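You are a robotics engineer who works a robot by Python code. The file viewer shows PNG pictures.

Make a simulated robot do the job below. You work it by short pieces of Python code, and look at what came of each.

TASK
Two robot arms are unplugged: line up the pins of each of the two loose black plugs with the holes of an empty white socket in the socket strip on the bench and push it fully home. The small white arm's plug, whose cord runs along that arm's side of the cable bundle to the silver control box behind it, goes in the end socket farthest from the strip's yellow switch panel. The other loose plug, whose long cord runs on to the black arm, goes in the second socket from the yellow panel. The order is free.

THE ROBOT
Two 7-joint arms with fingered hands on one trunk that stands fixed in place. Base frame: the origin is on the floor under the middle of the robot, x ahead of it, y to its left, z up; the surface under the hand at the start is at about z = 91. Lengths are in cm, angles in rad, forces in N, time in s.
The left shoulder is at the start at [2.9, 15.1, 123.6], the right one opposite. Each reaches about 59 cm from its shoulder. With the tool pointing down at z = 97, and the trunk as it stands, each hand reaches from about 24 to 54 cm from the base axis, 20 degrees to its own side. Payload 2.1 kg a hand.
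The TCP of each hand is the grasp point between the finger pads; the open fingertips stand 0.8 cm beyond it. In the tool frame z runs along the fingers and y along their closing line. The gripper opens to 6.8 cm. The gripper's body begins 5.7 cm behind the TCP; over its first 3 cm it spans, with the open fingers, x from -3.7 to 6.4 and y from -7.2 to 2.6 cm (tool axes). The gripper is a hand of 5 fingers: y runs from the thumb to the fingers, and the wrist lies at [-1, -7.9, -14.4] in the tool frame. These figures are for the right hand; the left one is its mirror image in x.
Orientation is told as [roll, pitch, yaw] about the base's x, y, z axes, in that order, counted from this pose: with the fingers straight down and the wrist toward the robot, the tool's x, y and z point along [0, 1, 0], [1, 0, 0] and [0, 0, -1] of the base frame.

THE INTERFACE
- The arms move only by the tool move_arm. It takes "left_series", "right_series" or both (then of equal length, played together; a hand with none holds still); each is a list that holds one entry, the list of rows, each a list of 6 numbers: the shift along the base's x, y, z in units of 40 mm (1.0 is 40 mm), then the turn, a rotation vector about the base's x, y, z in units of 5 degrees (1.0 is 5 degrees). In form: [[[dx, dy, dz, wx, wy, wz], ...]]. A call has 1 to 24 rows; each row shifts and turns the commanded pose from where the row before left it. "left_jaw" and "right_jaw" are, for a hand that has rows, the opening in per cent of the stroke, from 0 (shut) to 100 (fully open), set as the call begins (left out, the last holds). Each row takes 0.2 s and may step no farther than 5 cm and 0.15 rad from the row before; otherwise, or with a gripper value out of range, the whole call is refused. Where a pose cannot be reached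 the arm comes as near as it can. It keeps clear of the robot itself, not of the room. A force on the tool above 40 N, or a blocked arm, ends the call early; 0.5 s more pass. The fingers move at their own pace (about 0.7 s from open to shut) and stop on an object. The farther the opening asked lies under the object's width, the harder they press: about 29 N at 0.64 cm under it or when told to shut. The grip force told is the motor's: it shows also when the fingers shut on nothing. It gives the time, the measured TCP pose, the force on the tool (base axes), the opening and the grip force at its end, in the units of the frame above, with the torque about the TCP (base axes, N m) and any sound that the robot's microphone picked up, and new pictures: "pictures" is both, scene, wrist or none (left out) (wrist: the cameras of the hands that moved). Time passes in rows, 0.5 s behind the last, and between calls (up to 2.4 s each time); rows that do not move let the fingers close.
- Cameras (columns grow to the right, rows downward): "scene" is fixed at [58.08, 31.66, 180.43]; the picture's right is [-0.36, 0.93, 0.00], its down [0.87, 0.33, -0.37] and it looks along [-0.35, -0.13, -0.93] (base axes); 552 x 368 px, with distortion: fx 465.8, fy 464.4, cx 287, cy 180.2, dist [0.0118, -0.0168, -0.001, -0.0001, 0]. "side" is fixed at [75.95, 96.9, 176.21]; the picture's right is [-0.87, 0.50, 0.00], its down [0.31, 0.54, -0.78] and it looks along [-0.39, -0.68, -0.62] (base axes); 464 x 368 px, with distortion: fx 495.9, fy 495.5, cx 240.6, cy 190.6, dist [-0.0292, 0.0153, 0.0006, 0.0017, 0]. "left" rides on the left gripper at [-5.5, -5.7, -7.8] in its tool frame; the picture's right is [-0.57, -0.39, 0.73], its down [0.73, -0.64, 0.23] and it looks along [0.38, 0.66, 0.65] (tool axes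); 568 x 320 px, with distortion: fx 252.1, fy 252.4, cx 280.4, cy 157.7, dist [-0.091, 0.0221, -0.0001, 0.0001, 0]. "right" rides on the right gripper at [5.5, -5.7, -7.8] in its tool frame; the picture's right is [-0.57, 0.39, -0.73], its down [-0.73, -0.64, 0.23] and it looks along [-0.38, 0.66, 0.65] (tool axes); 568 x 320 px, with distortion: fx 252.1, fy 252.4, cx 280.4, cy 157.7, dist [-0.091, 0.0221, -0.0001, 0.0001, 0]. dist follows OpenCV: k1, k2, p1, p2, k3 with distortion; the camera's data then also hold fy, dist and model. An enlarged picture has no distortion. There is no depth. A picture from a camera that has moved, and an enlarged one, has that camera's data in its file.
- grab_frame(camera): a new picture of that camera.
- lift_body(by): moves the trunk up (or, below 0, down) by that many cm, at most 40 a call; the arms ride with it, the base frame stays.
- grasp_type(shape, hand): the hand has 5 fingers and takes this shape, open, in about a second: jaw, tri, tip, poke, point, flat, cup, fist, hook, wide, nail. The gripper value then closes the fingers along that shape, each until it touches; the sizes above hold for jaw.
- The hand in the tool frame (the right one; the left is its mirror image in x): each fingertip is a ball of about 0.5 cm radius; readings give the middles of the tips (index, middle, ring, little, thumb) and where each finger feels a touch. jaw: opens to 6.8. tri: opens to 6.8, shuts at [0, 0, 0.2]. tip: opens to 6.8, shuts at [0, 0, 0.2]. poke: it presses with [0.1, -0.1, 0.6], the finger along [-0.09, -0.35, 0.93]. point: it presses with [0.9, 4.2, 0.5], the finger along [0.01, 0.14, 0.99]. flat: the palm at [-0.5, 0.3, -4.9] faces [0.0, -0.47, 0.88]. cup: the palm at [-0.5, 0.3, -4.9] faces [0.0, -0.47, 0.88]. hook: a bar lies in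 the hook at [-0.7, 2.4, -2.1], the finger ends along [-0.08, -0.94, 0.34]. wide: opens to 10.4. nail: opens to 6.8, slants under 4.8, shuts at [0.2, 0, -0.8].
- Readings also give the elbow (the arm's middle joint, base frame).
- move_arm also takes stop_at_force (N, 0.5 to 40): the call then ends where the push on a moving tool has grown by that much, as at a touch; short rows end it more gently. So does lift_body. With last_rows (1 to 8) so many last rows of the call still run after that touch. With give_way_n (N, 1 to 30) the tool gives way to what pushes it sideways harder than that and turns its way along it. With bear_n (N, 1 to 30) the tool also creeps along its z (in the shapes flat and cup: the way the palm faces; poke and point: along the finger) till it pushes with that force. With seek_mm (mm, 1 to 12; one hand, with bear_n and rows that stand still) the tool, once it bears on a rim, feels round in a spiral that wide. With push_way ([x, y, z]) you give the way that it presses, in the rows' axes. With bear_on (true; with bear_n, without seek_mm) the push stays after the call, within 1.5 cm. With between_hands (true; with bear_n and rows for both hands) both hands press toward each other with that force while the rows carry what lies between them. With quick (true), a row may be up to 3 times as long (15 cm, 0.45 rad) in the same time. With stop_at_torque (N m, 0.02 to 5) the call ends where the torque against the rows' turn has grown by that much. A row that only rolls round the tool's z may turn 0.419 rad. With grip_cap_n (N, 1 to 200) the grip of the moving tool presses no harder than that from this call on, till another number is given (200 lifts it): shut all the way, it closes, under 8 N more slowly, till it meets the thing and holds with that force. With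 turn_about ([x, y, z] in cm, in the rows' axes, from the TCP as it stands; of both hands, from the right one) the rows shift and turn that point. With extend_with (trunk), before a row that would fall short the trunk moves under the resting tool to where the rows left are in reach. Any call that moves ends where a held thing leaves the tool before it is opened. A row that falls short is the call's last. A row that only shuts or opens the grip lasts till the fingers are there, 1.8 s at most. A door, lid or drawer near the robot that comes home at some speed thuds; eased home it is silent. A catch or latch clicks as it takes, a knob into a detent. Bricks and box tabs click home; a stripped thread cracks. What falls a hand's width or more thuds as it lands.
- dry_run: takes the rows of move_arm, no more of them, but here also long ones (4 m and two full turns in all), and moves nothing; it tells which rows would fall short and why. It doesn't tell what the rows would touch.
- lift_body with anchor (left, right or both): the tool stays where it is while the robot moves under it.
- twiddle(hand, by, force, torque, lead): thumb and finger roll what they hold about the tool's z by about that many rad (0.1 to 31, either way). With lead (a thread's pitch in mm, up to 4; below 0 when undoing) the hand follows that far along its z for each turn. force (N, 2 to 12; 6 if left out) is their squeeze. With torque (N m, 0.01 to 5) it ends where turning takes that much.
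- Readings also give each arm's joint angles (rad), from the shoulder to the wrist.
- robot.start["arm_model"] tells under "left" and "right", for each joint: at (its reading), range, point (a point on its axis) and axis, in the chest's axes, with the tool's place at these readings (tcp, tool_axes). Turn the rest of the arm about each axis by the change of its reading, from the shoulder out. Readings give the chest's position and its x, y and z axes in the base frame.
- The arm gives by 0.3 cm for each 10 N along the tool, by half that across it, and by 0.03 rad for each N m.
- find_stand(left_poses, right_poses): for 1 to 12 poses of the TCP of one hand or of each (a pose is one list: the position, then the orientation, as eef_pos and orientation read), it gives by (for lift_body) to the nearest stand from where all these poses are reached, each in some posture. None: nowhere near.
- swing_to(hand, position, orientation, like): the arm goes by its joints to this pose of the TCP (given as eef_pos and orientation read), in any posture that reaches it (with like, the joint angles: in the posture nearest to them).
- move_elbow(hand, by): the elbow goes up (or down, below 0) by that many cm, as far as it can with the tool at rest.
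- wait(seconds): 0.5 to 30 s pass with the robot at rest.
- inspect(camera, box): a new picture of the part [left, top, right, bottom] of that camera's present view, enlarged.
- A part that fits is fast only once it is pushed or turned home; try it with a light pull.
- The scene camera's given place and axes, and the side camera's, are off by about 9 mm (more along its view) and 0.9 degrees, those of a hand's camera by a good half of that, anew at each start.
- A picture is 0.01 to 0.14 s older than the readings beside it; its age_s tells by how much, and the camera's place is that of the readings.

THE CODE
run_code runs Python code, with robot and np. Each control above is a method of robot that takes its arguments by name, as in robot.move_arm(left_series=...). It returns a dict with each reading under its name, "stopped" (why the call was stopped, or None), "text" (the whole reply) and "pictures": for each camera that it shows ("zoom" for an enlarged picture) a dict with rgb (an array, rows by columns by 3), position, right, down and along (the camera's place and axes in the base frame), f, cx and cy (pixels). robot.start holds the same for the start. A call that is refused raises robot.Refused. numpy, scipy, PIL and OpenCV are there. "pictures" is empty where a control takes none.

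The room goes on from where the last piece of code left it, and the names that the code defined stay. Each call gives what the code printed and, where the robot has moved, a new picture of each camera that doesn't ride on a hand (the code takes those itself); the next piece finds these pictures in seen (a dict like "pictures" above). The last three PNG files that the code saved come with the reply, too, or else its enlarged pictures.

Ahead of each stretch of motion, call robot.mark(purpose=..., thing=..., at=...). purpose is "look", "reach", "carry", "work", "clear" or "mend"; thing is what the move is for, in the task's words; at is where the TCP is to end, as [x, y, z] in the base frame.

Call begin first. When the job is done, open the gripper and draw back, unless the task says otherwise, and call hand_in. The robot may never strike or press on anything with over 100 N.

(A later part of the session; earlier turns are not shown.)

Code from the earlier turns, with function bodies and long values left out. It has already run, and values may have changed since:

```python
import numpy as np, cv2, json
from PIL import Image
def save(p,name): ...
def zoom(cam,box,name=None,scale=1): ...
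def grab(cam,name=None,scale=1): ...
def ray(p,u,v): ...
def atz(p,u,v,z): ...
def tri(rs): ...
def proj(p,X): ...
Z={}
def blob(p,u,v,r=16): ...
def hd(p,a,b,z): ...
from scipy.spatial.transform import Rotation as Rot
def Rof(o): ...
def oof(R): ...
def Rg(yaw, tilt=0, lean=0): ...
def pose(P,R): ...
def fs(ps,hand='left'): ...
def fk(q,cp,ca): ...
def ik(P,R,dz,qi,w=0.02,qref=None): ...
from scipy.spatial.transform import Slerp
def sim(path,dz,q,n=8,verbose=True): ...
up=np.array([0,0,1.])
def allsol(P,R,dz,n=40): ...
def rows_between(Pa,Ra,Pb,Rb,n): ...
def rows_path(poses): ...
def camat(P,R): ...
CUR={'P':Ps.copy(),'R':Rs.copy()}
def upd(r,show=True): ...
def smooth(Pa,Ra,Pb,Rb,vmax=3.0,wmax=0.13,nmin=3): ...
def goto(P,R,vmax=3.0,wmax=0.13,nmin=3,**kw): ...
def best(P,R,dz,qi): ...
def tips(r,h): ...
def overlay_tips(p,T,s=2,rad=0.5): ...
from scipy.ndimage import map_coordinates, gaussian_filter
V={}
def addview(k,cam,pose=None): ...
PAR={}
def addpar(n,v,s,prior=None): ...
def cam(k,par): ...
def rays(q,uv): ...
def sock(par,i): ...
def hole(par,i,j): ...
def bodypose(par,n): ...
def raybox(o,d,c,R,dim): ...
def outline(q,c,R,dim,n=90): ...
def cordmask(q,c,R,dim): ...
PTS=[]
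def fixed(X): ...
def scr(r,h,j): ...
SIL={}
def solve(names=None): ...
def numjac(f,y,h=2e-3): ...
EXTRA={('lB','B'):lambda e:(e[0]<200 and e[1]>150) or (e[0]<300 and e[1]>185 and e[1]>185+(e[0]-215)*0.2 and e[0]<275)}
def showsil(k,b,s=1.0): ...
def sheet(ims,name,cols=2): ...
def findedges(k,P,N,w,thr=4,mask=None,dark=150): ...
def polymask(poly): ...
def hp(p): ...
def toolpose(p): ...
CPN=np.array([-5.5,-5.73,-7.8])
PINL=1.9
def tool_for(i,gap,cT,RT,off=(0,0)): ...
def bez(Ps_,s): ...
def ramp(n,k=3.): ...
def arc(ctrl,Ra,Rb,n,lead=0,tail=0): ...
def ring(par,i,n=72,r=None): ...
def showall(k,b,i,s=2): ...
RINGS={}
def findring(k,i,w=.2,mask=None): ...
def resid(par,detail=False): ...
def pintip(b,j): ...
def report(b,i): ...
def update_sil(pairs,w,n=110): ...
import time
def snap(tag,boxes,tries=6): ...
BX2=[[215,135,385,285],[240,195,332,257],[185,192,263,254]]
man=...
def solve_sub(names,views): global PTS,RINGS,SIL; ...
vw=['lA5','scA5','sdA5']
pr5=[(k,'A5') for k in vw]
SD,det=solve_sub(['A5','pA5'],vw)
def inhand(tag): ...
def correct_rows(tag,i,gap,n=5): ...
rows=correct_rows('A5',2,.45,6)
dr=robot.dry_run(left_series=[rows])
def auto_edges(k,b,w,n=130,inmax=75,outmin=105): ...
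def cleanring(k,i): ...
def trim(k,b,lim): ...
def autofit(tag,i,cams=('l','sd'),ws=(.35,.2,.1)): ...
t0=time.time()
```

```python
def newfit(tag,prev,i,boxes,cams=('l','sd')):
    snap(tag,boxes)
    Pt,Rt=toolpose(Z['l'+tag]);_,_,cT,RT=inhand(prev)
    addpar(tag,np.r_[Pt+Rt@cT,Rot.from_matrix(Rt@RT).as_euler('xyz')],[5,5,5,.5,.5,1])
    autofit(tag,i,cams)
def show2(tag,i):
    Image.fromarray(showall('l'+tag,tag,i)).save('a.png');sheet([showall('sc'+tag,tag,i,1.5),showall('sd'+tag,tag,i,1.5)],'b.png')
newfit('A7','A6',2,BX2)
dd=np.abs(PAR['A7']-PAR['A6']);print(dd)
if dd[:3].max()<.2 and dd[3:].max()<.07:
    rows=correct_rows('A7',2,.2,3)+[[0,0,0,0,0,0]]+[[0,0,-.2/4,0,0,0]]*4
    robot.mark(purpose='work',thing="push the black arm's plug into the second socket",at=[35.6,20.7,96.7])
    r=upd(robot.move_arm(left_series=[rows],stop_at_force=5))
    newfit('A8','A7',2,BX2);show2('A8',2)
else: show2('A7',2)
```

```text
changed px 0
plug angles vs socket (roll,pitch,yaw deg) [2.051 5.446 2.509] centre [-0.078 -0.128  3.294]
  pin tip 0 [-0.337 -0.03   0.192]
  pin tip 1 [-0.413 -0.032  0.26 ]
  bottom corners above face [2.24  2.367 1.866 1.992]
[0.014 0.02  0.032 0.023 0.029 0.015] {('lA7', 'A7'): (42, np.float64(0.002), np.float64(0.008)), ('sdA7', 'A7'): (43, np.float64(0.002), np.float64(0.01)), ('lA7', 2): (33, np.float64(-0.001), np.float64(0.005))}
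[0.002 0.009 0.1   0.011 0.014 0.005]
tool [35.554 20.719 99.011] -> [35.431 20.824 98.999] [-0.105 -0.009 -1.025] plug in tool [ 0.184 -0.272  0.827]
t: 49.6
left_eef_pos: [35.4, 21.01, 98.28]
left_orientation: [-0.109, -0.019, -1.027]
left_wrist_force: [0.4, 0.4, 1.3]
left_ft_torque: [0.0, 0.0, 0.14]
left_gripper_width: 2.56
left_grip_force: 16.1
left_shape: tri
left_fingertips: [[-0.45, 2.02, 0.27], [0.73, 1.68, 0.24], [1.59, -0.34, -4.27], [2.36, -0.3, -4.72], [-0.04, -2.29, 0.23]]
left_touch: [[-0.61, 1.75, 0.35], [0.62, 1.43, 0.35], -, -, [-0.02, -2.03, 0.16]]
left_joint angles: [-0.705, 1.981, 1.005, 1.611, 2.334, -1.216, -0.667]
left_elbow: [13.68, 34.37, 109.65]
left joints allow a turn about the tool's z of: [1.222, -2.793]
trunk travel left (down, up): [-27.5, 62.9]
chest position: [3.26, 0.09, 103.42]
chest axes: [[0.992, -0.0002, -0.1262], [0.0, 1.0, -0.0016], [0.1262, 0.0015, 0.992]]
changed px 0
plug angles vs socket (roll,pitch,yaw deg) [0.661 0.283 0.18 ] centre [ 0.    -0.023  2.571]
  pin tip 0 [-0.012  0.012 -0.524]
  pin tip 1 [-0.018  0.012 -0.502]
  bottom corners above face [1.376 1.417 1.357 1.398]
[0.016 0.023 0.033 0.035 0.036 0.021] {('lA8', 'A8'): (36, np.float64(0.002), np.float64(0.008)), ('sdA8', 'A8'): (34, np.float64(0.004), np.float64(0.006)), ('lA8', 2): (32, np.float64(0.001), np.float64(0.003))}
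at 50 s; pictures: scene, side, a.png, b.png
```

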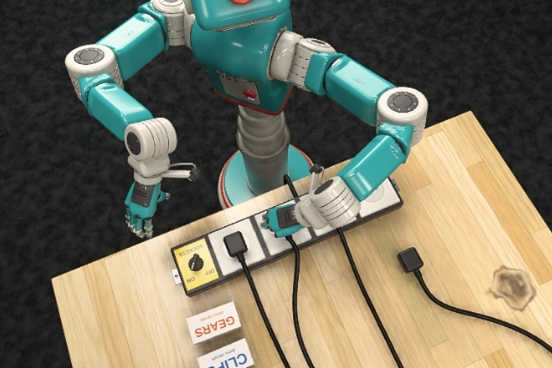

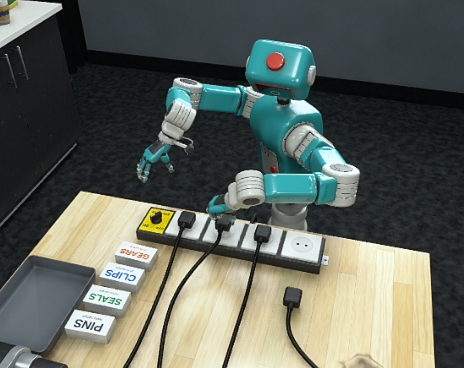

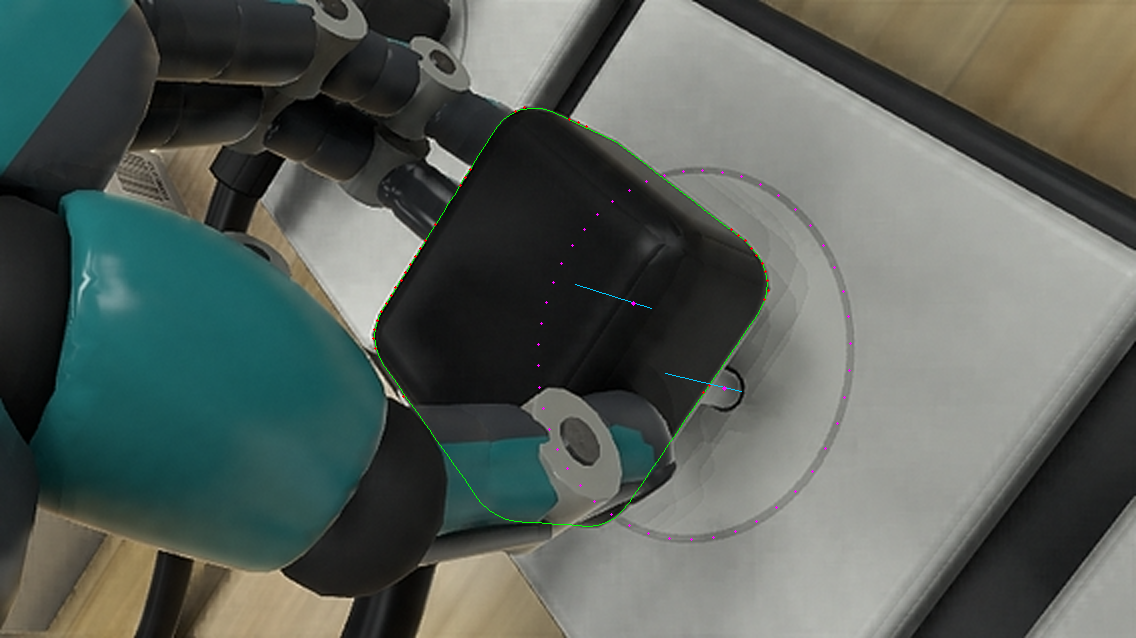

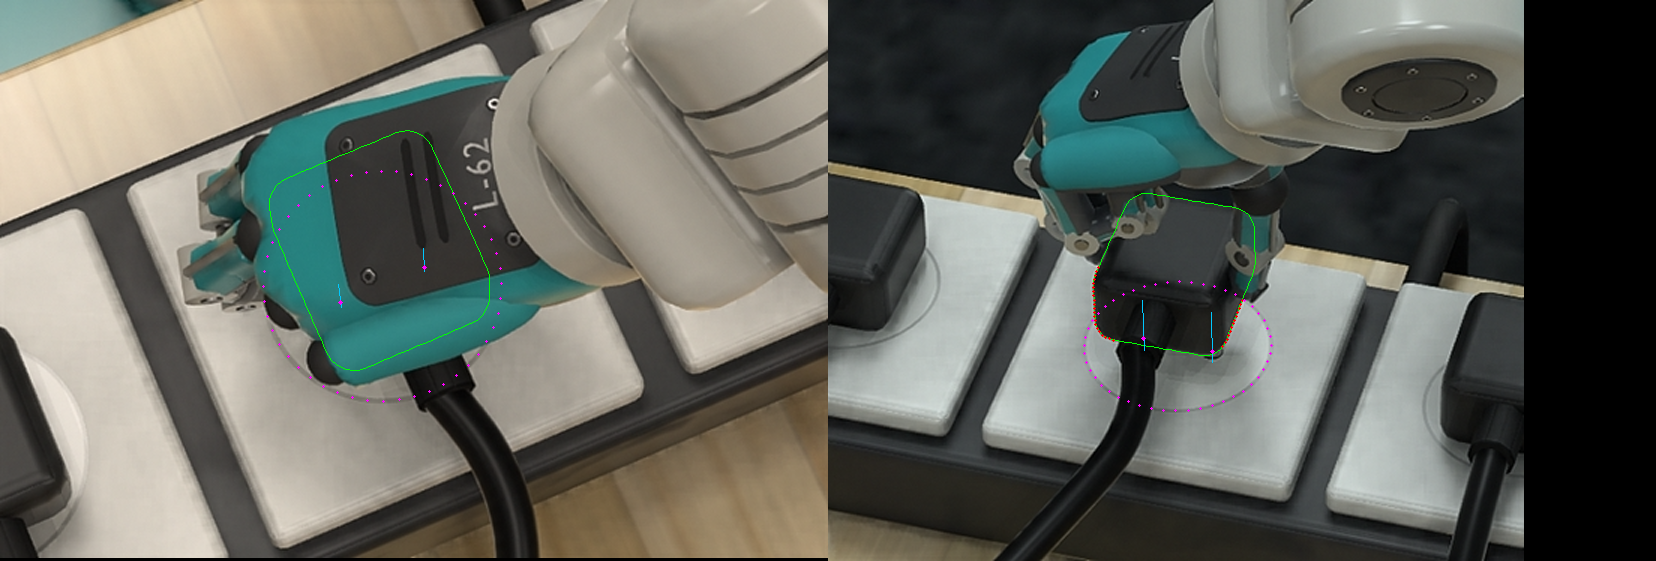

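```python
rows=[[0,0,-.2/4,0,0,0]]*11
r=upd(robot.move_arm(left_series=[rows],stop_at_force=28,grip_cap_n=26));print(r['stopped'])
snap('A9',BX2)
addpar('A9',np.r_[sock(PAR,2)[0]+up*(PAR['dim'][2]+.2),0,0,PAR['strip'][3]],[5,5,5,.5,.5,1])
autofit('A9',2,ws=(.45,.2,.1));show2('A9',2)
```

```text
t: 52.2
left_eef_pos: [35.51, 20.93, 96.64]
left_orientation: [-0.107, -0.014, -1.024]
left_wrist_force: [4.3, 1.0, 17.9]
left_ft_torque: [0.02, -0.01, 0.15]
left_gripper_width: 2.13
left_grip_force: 26.1
left_shape: tri
left_fingertips: [[-0.76, 1.89, 0.25], [0.49, 1.63, 0.21], [1.59, -0.34, -4.27], [2.36, -0.3, -4.72], [-0.28, -2.4, 0.22]]
left_touch: [[-0.79, 1.72, 0.17], [0.29, 1.49, 0.45], -, -, [-0.31, -2.11, 0.15]]
left_joint angles: [-0.738, 1.969, 0.984, 1.632, 2.318, -1.166, -0.688]
left_elbow: [13.62, 34.09, 108.95]
left joints allow a turn about the tool's z of: [1.396, -2.967]
trunk travel left (down, up): [-27.5, 62.9]
chest position: [3.12, 0.02, 103.67]
chest axes: [[0.9921, -0.0002, -0.1257], [0.0001, 1.0, -0.001], [0.1257, 0.001, 0.9921]]
heard: snap
None
changed px 0
plug angles vs socket (roll,pitch,yaw deg) [ -7.967 -12.37   10.687] centre [-0.099 -0.201  1.44 ]
  pin tip 0 [ 0.77  -0.479 -1.415]
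  pin tip 1 [ 0.477 -0.52  -1.672]
  bottom corners above face [ 0.113 -0.368  0.957  0.477]
[0.051 0.072 0.053 0.054 0.056 0.064] {('lA9', 'A9'): (21, np.float64(0.024), np.float64(0.038)), ('sdA9', 'A9'): (14, np.float64(-0.003), np.float64(0.032)), ('lA9', 2): (16, np.float64(-0.001), np.float64(0.008))}
at 52 s; pictures: scene, side, a.png, b.png
```

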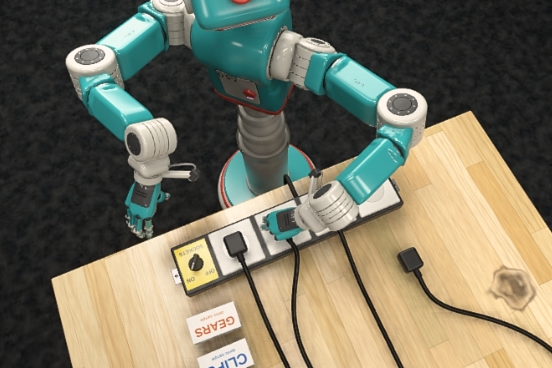

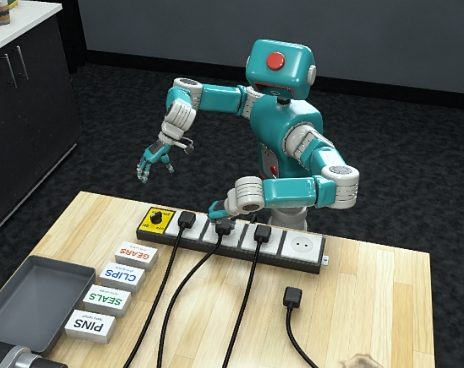

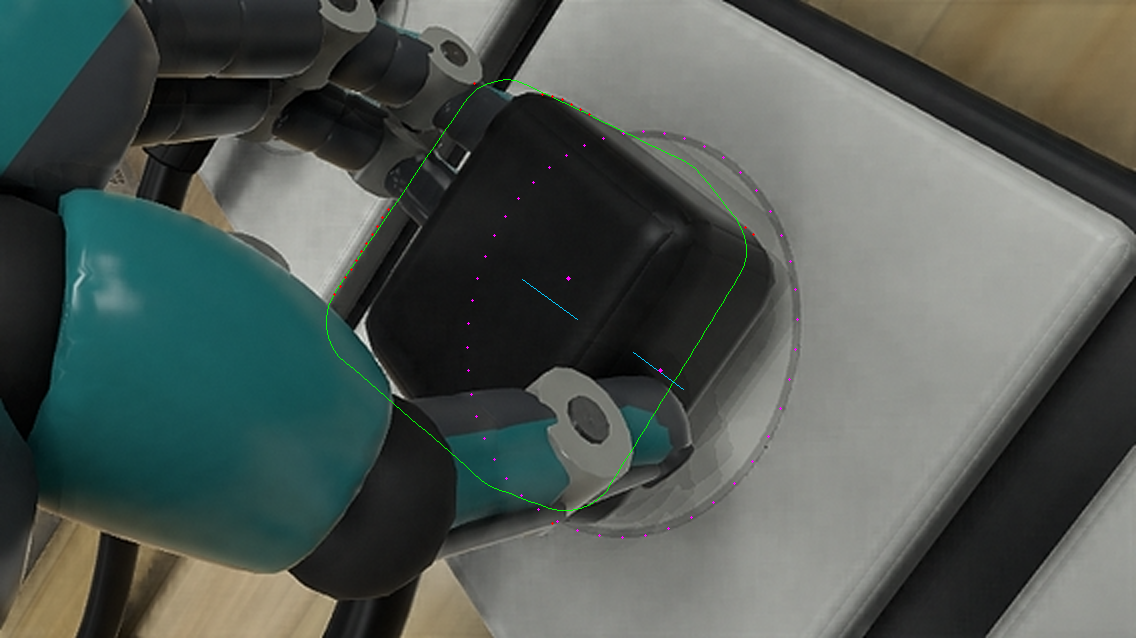

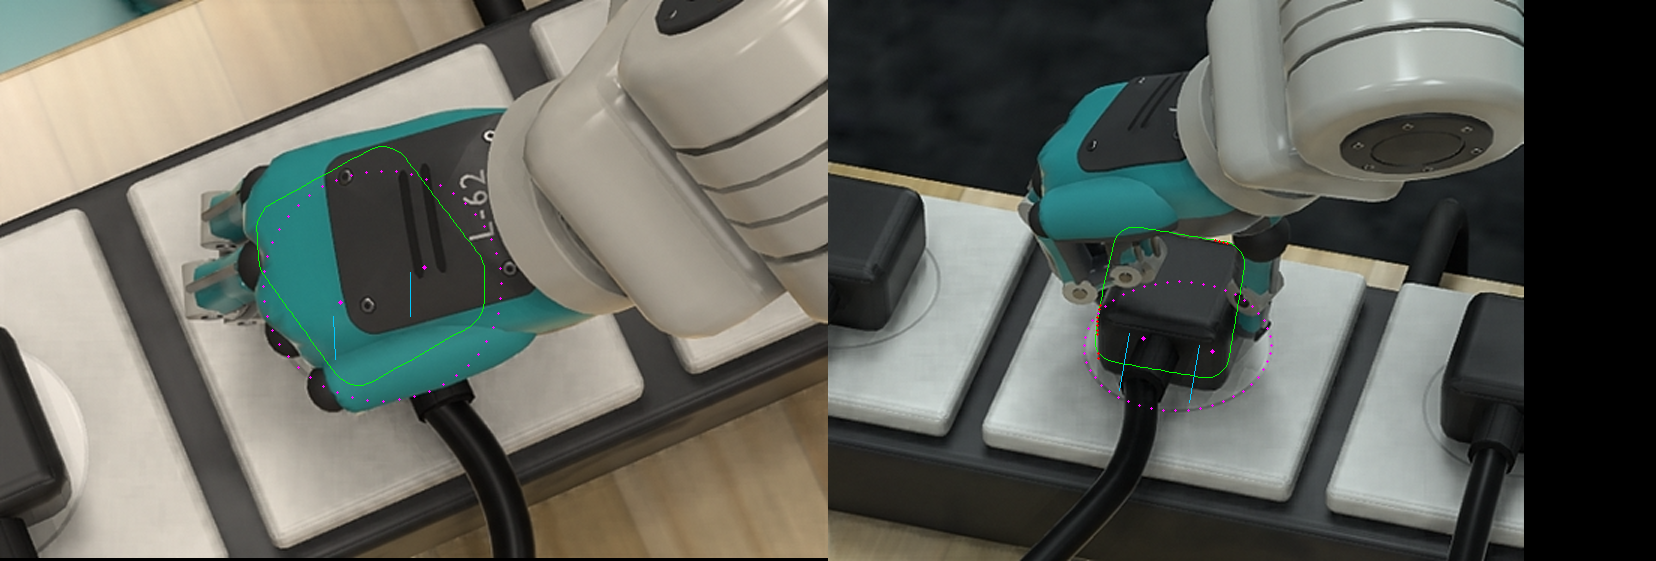

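```python
PAR['A9']=np.r_[sock(PAR,2)[0]+up*(PAR['dim'][2]),0,0,PAR['strip'][3]]
vw=['lA9','sdA9']
for w in(.15,.1):
    for k in vw:auto_edges(k,'A9',w,outmin=75,inmax=65)
    SD,det=solve_sub(['A9','pA9'],vw)
for k in vw:trim(k,'A9',.05)
SD,det=solve_sub(['A9','pA9'],vw);report('A9',2);print(SD['A9'],det);show2('A9',2)
```

```text
plug angles vs socket (roll,pitch,yaw deg) [-0.094 -1.124 -0.186] centre [-0.081  0.023  1.226]
  pin tip 0 [-0.023  0.017 -1.856]
  pin tip 1 [-0.017  0.017 -1.859]
  bottom corners above face [0.007 0.001 0.084 0.078]
[0.016 0.027 0.028 0.025 0.022 0.018] {('lA9', 'A9'): (20, np.float64(0.002), np.float64(0.009)), ('sdA9', 'A9'): (40, np.float64(-0.001), np.float64(0.01)), ('lA9', 2): (16, np.float64(0.0), np.float64(0.008))}
at 52 s; pictures: a.png, b.png
```

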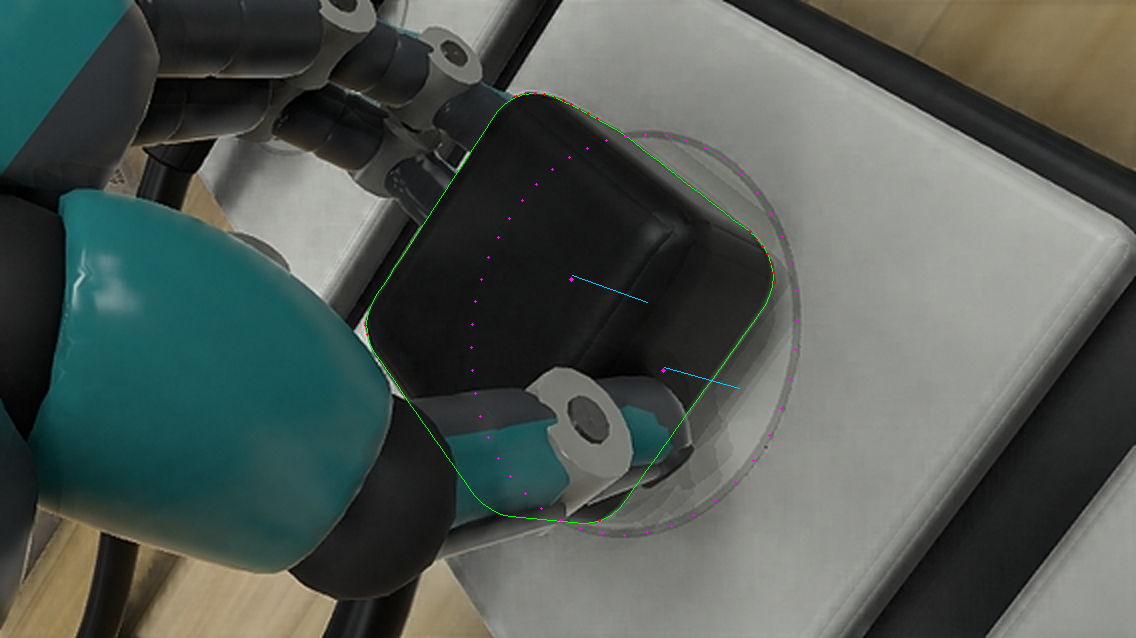

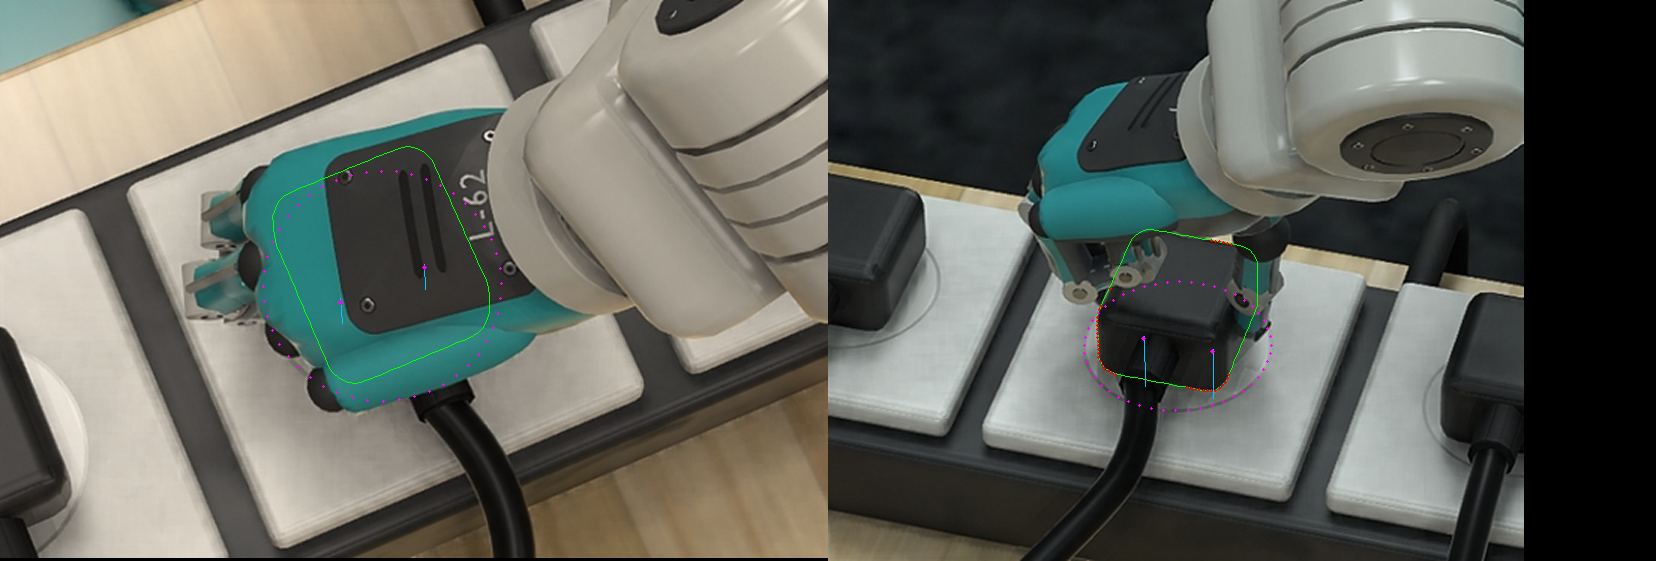

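```python
a=zoom('scene',[365,232,457,294]);b=zoom('side',[255,270,333,332])
for n,o in[(a,Z['scB']),(b,Z['sdB'])]:
    df=np.abs(gaussian_filter(n['rgb'].astype(float).mean(2),1.5)-gaussian_filter(o['rgb'].astype(float).mean(2),1.5));print((df>25).sum())
cpn=np.array(CUR['r']['chest position']);can=np.array(CUR['r']['chest axes']);cp0,ca0=cpn,can
cB_,RB_=bodypose(PAR,'B');yB=np.degrees(PAR['B'][5])-90;print(cB_,yB)
qc=np.array(CUR['r']['left_joint angles'])
for tB in(8,12,15,20):
    q=qc.copy();print('tilt',tB)
    for nm,P,R in[('B',cB_+.2*up,Rg(yB,tB)),('S4',sock(PAR,4)[0]+1.4*up,Rg(-45,tB))]:
        q,e,m,el=best(P,R,0,q);print('  ',nm,q,'err %.2f margin %.2f'%(e,m),el)
tB=14
GB=cB_+RB_@np.array([-.08,0,.2]);RGB=Rg(yB,tB)
Pn,Rn=CUR['P'],CUR['R'];G4=sock(PAR,4)[0]+1.4*up
path=[(Pn,Rn),(Pn+4*up,Rn),((Pn+GB)/2+6*up,Rg(-50,5)),(GB+4*up,RGB),(GB,RGB),(GB+5*up,RGB),(G4+3.5*up,RGB),(G4,RGB),(G4,Rg(yB+12,tB+10)),(G4,Rg(yB-12,tB+10)),(G4+8*up,RGB)]
print(robot.dry_run(left_series=[rows_path(path)])['text'])
```

```text
0
144
[32.477 45.194 94.087] -44.61430502897381
tilt 8
   B [-0.8    1.879  0.77   0.628  2.457 -1.445 -1.556] err 0.00 margin 0.35 [ 12.39   35.14  107.082]
   S4 [-0.672  1.139  1.445  1.956  1.871 -1.672 -0.736] err 0.00 margin 0.34 [-0.003 35.763 98.49 ]
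tilt 12
   B [-0.603  1.788  0.673  0.821  2.346 -1.344 -1.505] err 0.00 margin 0.52 [ 10.298  35.853 106.874]
   S4 [-0.663  1.105  1.457  2.014  1.833 -1.649 -0.752] err 0.00 margin 0.36 [-0.475 35.518 97.965]
tilt 15
   B [-0.455  1.728  0.594  0.933  2.26  -1.289 -1.473] err 0.00 margin 0.60 [  9.065  36.213 106.418]
   S4 [-0.654  1.078  1.464  2.057  1.804 -1.631 -0.766] err 0.00 margin 0.38 [-0.822 35.313 97.55 ]
tilt 20
   B [-0.096  1.624  0.368  1.086  2.086 -1.239 -1.417] err 0.00 margin 0.77 [  7.431  36.627 105.041]
   S4 [-0.64   1.032  1.473  2.126  1.756 -1.601 -0.791] err 0.00 margin 0.39 [-1.387 34.923 96.817]
every row is in reach
left fingertips at the last pose, as now bent (base frame): [[23.1, 32.4, 103.3], [23.7, 33.4, 103.6], [22.3, 34.7, 108.3], [22.8, 35.2, 108.8], [20.4, 35.6, 103.4]]
at 52 s; pictures: scene, side, 175_zoom.png, 176_zoom.png
```

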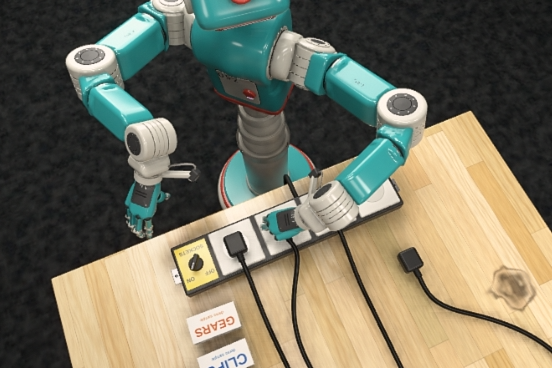

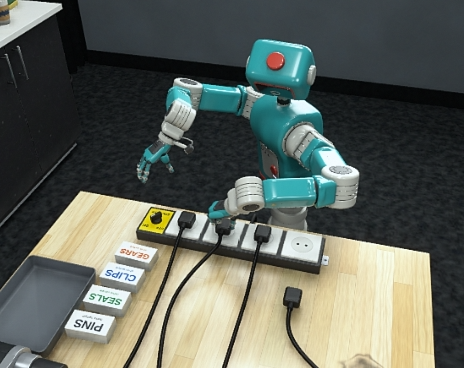

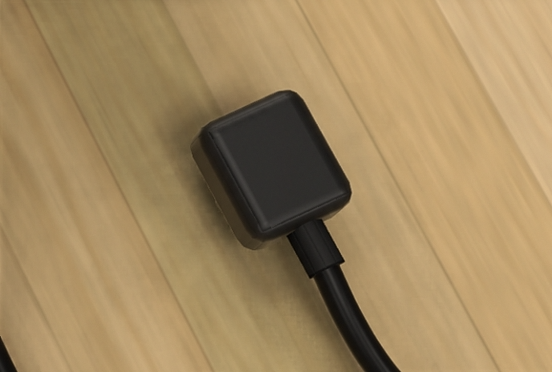

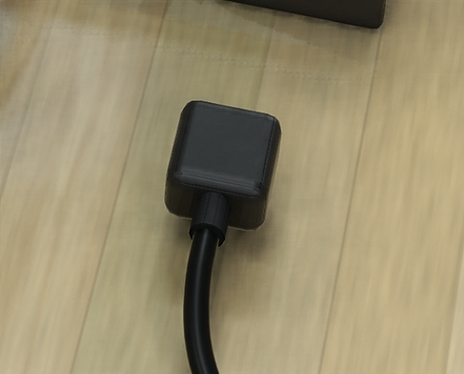

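```python
robot.mark(purpose='clear',thing="the black arm's plug, seated",at=[35.5,20.9,100.6])
rows=[[0,0,z/4,0,0,0] for z in(.25,.25,.05,.7,1.3,1.4)]
r=upd(robot.move_arm(left_series=[rows],left_jaw=82));print(r['stopped'])
Z['lA10']=zoom('left',[240,150,410,300])
if r['stopped'] is None and r['left_gripper_width']>5:
    Pn,Rn=toolpose(Z['lA10']);Pn=(Pn+CUR['P'])/2;Rn=CUR['R']
    robot.mark(purpose='reach',thing="the small white arm's loose plug",at=[float(x) for x in GB])
    rows,poses=arc([Pn,Pn+[-1,9,2.5],GB+[0,-3,9.5],GB+[0,0,5.5],GB],Rn,RGB,15,tail=3)
    print(np.array([p for p,_ in poses]).round(1).tolist())
    r=upd(robot.move_arm(left_series=[rows]))
    BXB=[[215,135,385,285],[365,225,457,287],[255,262,333,324]]
    snap('B1',BXB)
    Image.fromarray(showsil('lB1' if False else 'lB1','B',2)).save('a.png')
    sheet([overlay_tips(cam('scB1',PAR),tips(r,'left')[[0,1,4]],1.5),overlay_tips(cam('sdB1',PAR),tips(r,'left')[[0,1,4]],1.5)],'b.png')
    Image.fromarray(Z['lA10']['rgb']).save('c.png')
```

```text
t: 53.9
left_eef_pos: [35.5, 20.89, 100.16]
left_orientation: [-0.108, -0.015, -1.024]
left_wrist_force: [-0.1, -1.0, -0.5]
left_ft_torque: [0.03, 0.01, 0.04]
left_gripper_width: 5.44
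left_grip_force: 0.0
left_shape: tri
left_fingertips: [[-0.51, 3.31, 0.3], [0.52, 3.26, 0.29], [1.58, -0.39, -3.69], [2.38, -0.53, -4.05], [0.08, -3.29, 0.16]]
left_joint angles: [-0.665, 2.005, 1.012, 1.576, 2.354, -1.262, -0.651]
left_elbow: [13.58, 33.85, 110.16]
left joints allow a turn about the tool's z of: [1.047, -2.793]
trunk travel left (down, up): [-27.5, 62.9]
chest position: [3.22, 0.16, 103.52]
chest axes: [[0.992, -0.0002, -0.1263], [0.0, 1.0, -0.0016], [0.1263, 0.0016, 0.992]]
None
max step 2.24 cm 0.043 rad
[[35.4, 20.8, 100.1], [35.4, 21.5, 100.3], [35.2, 23.0, 100.6], [34.9, 25.1, 101.1], [34.6, 27.3, 101.5], [34.3, 29.5, 101.8], [34.0, 31.7, 102.0], [33.7, 33.9, 102.1], [33.4, 36.2, 102.0], [33.1, 38.4, 101.7], [32.9, 40.5, 101.1], [32.6, 42.5, 100.1], [32.5, 44.0, 98.6], [32.4, 44.9, 96.5], [32.4, 45.1, 95.0], [32.4, 45.1, 94.3]]
t: 57.6
left_eef_pos: [32.49, 45.39, 94.14]
left_orientation: [0.244, 0.004, -0.781]
left_wrist_force: [-0.3, -0.4, 0.3]
left_ft_torque: [0.03, -0.01, -0.03]
left_gripper_width: 5.43
left_grip_force: 0.0
left_shape: tri
left_fingertips: [[-0.51, 3.31, 0.3], [0.52, 3.26, 0.29], [1.58, -0.39, -3.69], [2.38, -0.53, -4.05], [0.08, -3.29, 0.16]]
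left_joint angles: [-0.607, 1.677, 0.874, 0.963, 2.128, -1.356, -1.41]
left_elbow: [8.88, 36.39, 105.28]
left joints allow a turn about the tool's z of: [0.349, -3.84]
trunk travel left (down, up): [-27.5, 62.9]
chest position: [3.17, 0.29, 103.54]
chest axes: [[0.992, -0.0003, -0.1259], [0.0, 1.0, -0.0023], [0.1259, 0.0023, 0.992]]
changed px 0
at 58 s; pictures: scene, side, a.png, b.png, c.png
```

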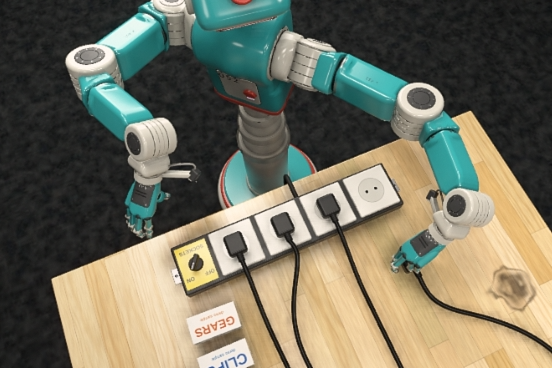

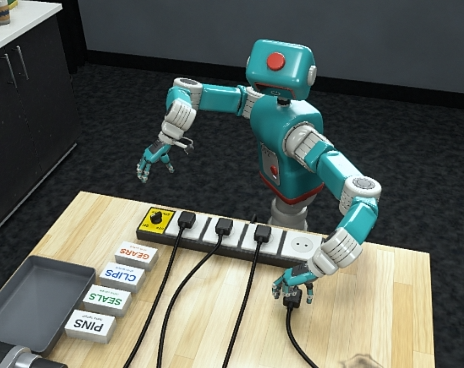

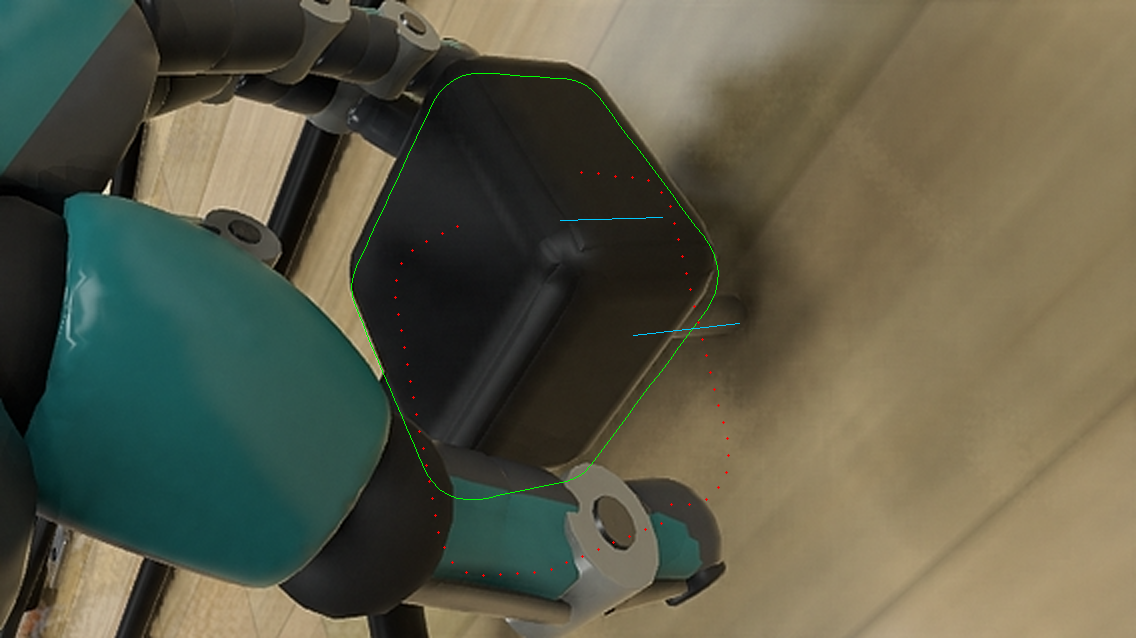

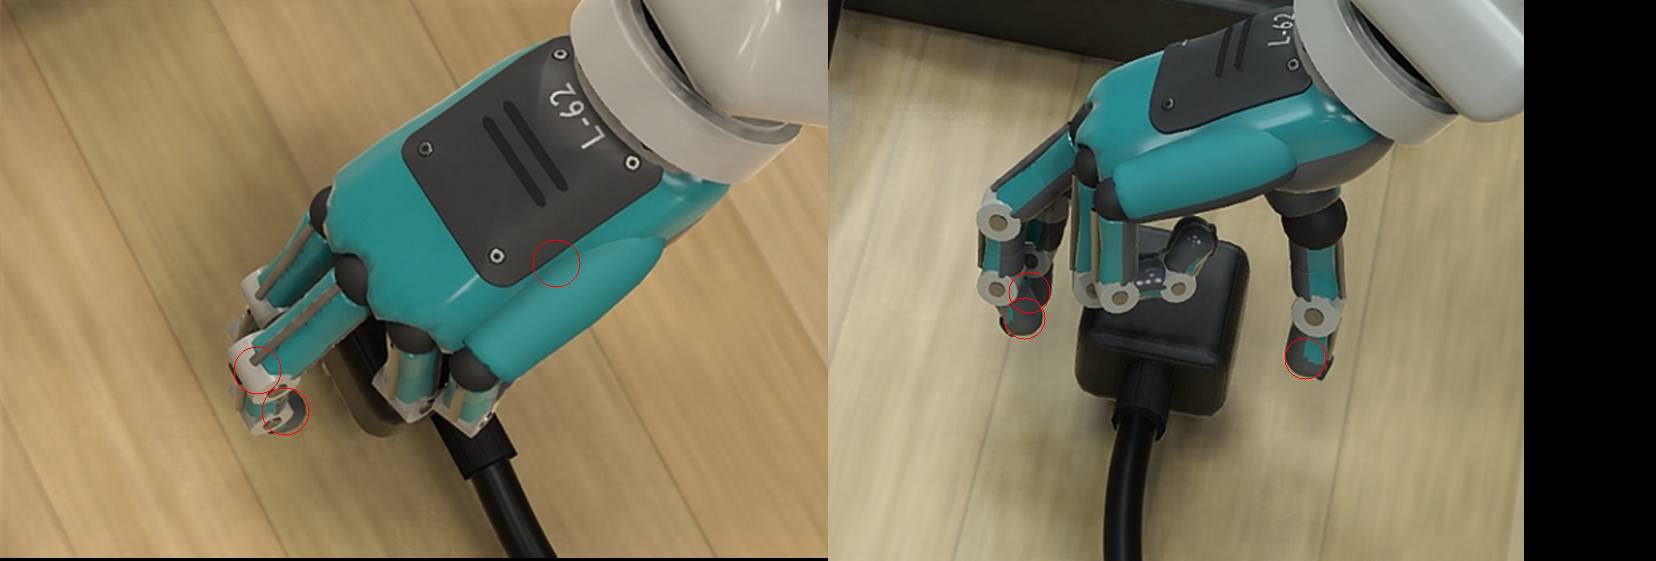

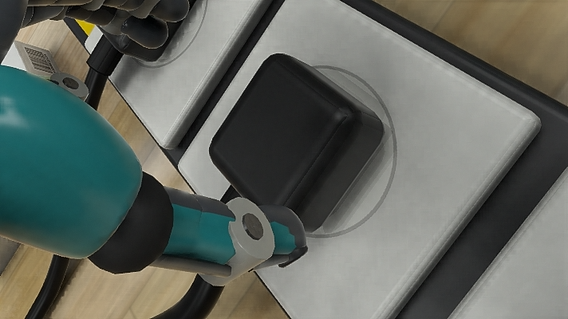

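```python
SIL.pop(('lB1','B'),None)
addpar('B1',PAR['B'].copy(),[5,5,5,.5,.5,1])
vw=['lB1','sdB1']
for w in(.25,.12):
    for k in vw:auto_edges(k,'B1',w,outmin=75,inmax=70)
    SD,det=solve_sub(['B1','pB1'],vw)
for k in vw:trim(k,'B1',.05)
SD,det=solve_sub(['B1','pB1'],vw);print(PAR['B1'],PAR['B'],SD['B1'],det,PAR['pB1'])
Pt,Rt,cT,RT=inhand('B1');print(Pt,'plug in tool',cT)
cb,Rb=bodypose(PAR,'B1');want=cb+Rb@np.array([-.08,0,.2])+Rt@np.array([0,.08,0]);dlt=want-Pt;print('shift',dlt)
Image.fromarray(showsil('lB1','B1',2)).save('a.png')
if np.linalg.norm(dlt)<.5:
    rows=[[float(x) for x in np.r_[dlt/4,0,0,0]],[0]*6,[0]*6]
    r=upd(robot.move_arm(left_series=[rows],left_jaw=0,grip_cap_n=17))
    snap('B2',BXB);addpar('B2',PAR['B1'].copy(),[5,5,5,.5,.5,1]);vw=['lB2','sdB2']
    for w in(.25,.12):
        for k in vw:auto_edges(k,'B2',w,outmin=75,inmax=70)
        SD,det=solve_sub(['B2','pB2'],vw)
    for k in vw:trim(k,'B2',.05)
    SD,det=solve_sub(['B2','pB2'],vw);print(PAR['B2'],SD['B2'],det,inhand('B2')[2])
    sheet([showsil('lB2','B2',1.5),showsil('sdB2','B2',1.5)],'b.png')
```

```text
[32.467 45.168 94.063 -0.022 -0.02   0.798] [32.477 45.194 94.087 -0.016 -0.017  0.792] [0.044 0.052 0.081 0.017 0.019 0.008] {('lB1', 'B1'): (51, np.float64(0.002), np.float64(0.01)), ('sdB1', 'B1'): (61, np.float64(0.001), np.float64(0.018))} [ 0.049  0.15   0.017 -0.001  0.001 -0.   ]
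[32.472 45.287 94.102] plug in tool [-0.095  0.08   0.017]
shift [-0.01  -0.232  0.159]
t: 59.4
left_eef_pos: [32.45, 45.12, 94.45]
left_orientation: [0.242, 0.001, -0.779]
left_wrist_force: [-0.4, -0.4, -0.3]
left_mean force: [0.13, -0.07, -0.06]
left_ft_torque: [-0.02, 0.02, 0.04]
left_gripper_width: 2.67
left_grip_force: 16.5
left_shape: tri
left_fingertips: [[-0.58, 1.98, 0.26], [0.52, 2.01, 0.28], [1.54, -0.47, -3.98], [2.41, -0.44, -4.36], [0.03, -1.99, 0.15]]
left_touch: [[-0.65, 1.81, 0.28], [0.59, 1.82, 0.34], -, -, [0.05, -1.82, 0.24]]
left_joint angles: [-0.579, 1.655, 0.883, 1.009, 2.091, -1.361, -1.375]
left_elbow: [8.37, 36.72, 105.21]
left joints allow a turn about the tool's z of: [0.349, -3.84]
trunk travel left (down, up): [-27.5, 62.9]
chest position: [3.16, 0.3, 103.54]
chest axes: [[0.992, -0.0003, -0.1259], [0.0, 1.0, -0.0024], [0.1259, 0.0024, 0.992]]
changed px 0
[32.312 44.986 94.009  0.005 -0.029  0.789] [0.038 0.044 0.07  0.023 0.019 0.01 ] {('lB2', 'B2'): (51, np.float64(0.002), np.float64(0.008)), ('sdB2', 'B2'): (44, np.float64(0.0), np.float64(0.014))} [-0.    -0.041  0.24 ]
at 59 s; pictures: scene, side, a.png, b.png
```

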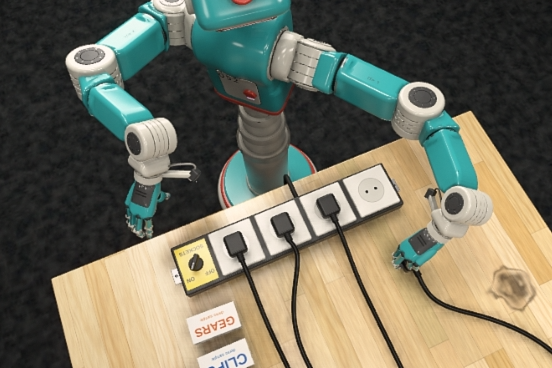

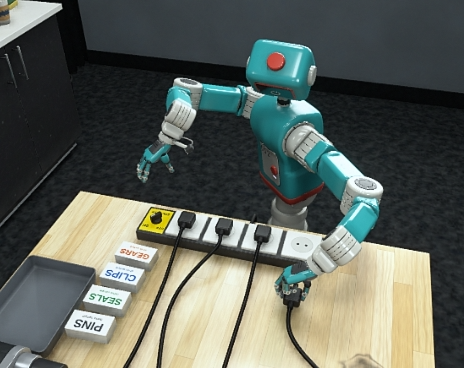

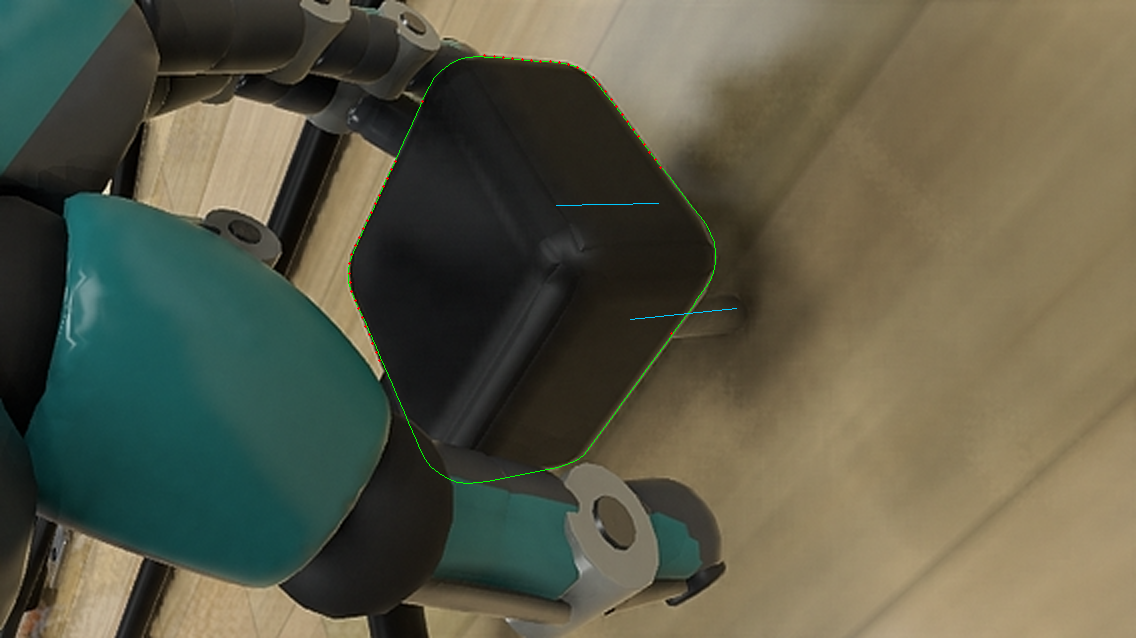

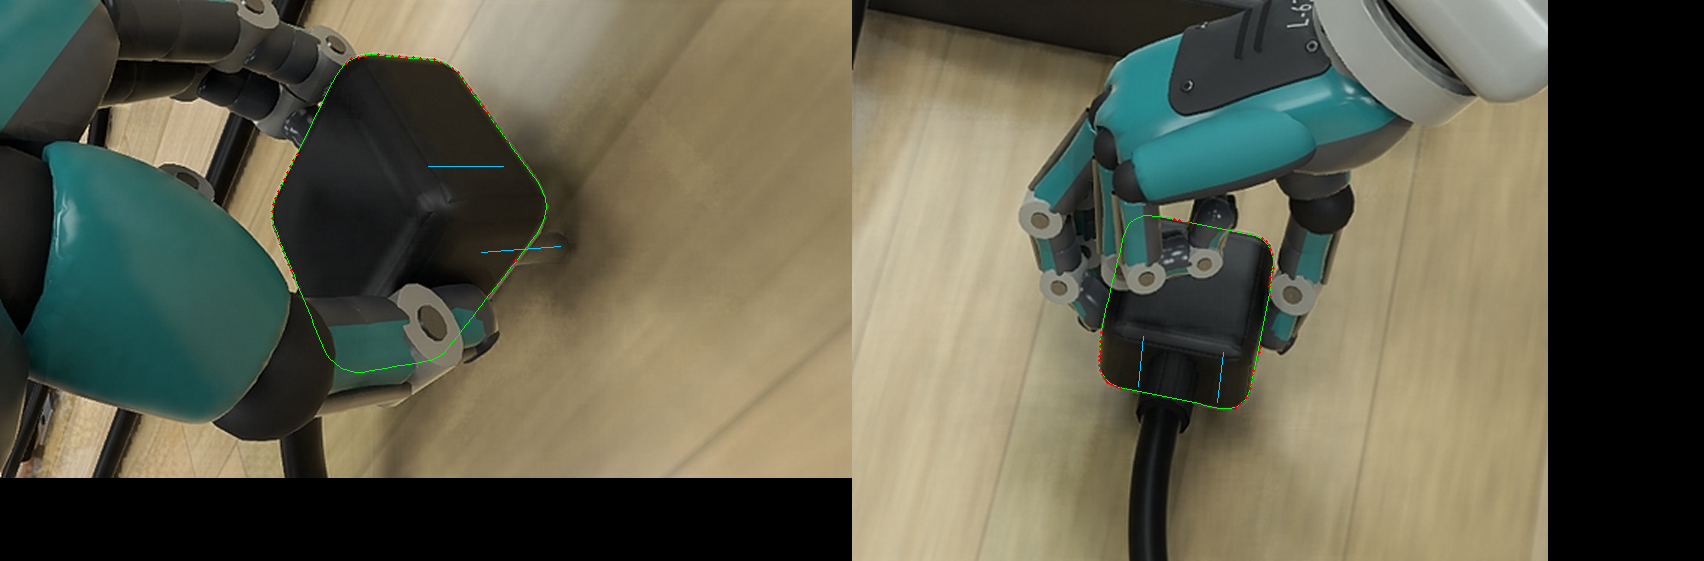

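```python
Pt,Rt,cT,RT=inhand('B2')
Ph,Rh=tool_for(4,.8,cT,RT);print(Ph,oof(Rh))
rows,poses=arc([Pt,Pt+[0,0,7.5],Ph+[3.5,3.5,2.5],Ph],Rt,Rh,15,lead=2)
print(np.array([p for p,_ in poses]).round(1).tolist())
dr=robot.dry_run(left_series=[rows]);print(dr['text'])
BX4=[[215,135,385,285],[325,157,417,219],[262,210,340,272]]
def newfit(tag,prev,i,boxes,cams=('l','sd'),ws=(.35,.2,.1)):
    snap(tag,boxes)
    Pt,Rt=toolpose(Z['l'+tag]);_,_,cT,RT=inhand(prev)
    addpar(tag,np.r_[Pt+Rt@cT,Rot.from_matrix(Rt@RT).as_euler('xyz')],[5,5,5,.5,.5,1])
    autofit(tag,i,cams,ws)
if dr['text'].startswith('every row'):
    robot.mark(purpose='carry',thing="the small white arm's plug to the end socket",at=[float(x) for x in tool_for(4,-PINL,cT,RT)[0]])
    r=upd(robot.move_arm(left_series=[rows]))
    newfit('B3','B2',4,BX4);show2('B3',4)
```

```text
[22.229 34.205 98.989] [ 0.214 -0.001 -0.783]
max step 1.42 cm 0.003 rad
[[32.3, 44.9, 94.2], [32.3, 44.9, 94.7], [32.2, 44.8, 95.7], [31.9, 44.5, 97.0], [31.4, 43.9, 98.2], [30.7, 43.2, 99.2], [29.8, 42.2, 99.8], [28.9, 41.2, 100.3], [28.0, 40.2, 100.5], [27.0, 39.2, 100.6], [26.0, 38.1, 100.5], [25.0, 37.1, 100.3], [24.1, 36.1, 100.0], [23.1, 35.1, 99.6], [22.5, 34.5, 99.2], [22.2, 34.2, 99.0]]
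every row is in reach
left fingertips at the last pose, as now bent (base frame): [[23.4, 32.5, 98.7], [24.2, 33.2, 98.9], [22.6, 35.1, 103.3], [23.0, 35.6, 103.8], [20.9, 35.8, 98.9]]
t: 62.9
left_eef_pos: [22.32, 34.12, 99.16]
left_orientation: [0.214, -0.004, -0.783]
left_wrist_force: [2.3, 2.2, -1.4]
left_ft_torque: [0.02, -0.03, -0.12]
left_gripper_width: 2.36
left_grip_force: 17.5
left_shape: tri
left_fingertips: [[-0.63, 1.84, 0.35], [0.55, 1.96, 0.37], [1.67, -0.33, -4.3], [2.4, -0.4, -4.68], [0.03, -2.11, 0.23]]
left_touch: [[-0.63, 1.8, 0.28], [0.6, 1.74, 0.31], -, -, [0.08, -1.91, 0.22]]
left_joint angles: [-0.356, 1.171, 1.382, 1.997, 1.829, -1.85, -0.628]
left_elbow: [2.47, 36.14, 97.73]
left joints allow a turn about the tool's z of: [0.698, -1.222]
trunk travel left (down, up): [-27.5, 62.9]
chest position: [3.22, 0.32, 103.54]
chest axes: [[0.992, -0.0004, -0.1262], [0.0, 1.0, -0.0029], [0.1262, 0.0029, 0.992]]
changed px 0
plug angles vs socket (roll,pitch,yaw deg) [ 0.126  1.937 -1.832] centre [ 0.134 -0.043  3.944]
  pin tip 0 [-0.001 -0.032  0.86 ]
  pin tip 1 [ 0.06  -0.033  0.864]
  bottom corners above face [2.824 2.831 2.69  2.698]
[0.016 0.014 0.017 0.015 0.02  0.01 ] {('lB3', 'B3'): (58, np.float64(0.002), np.float64(0.012)), ('sdB3', 'B3'): (40, np.float64(-0.0), np.float64(0.019)), ('lB3', 4): (39, np.float64(0.001), np.float64(0.006))}
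at 63 s; pictures: scene, side, a.png, b.png
```

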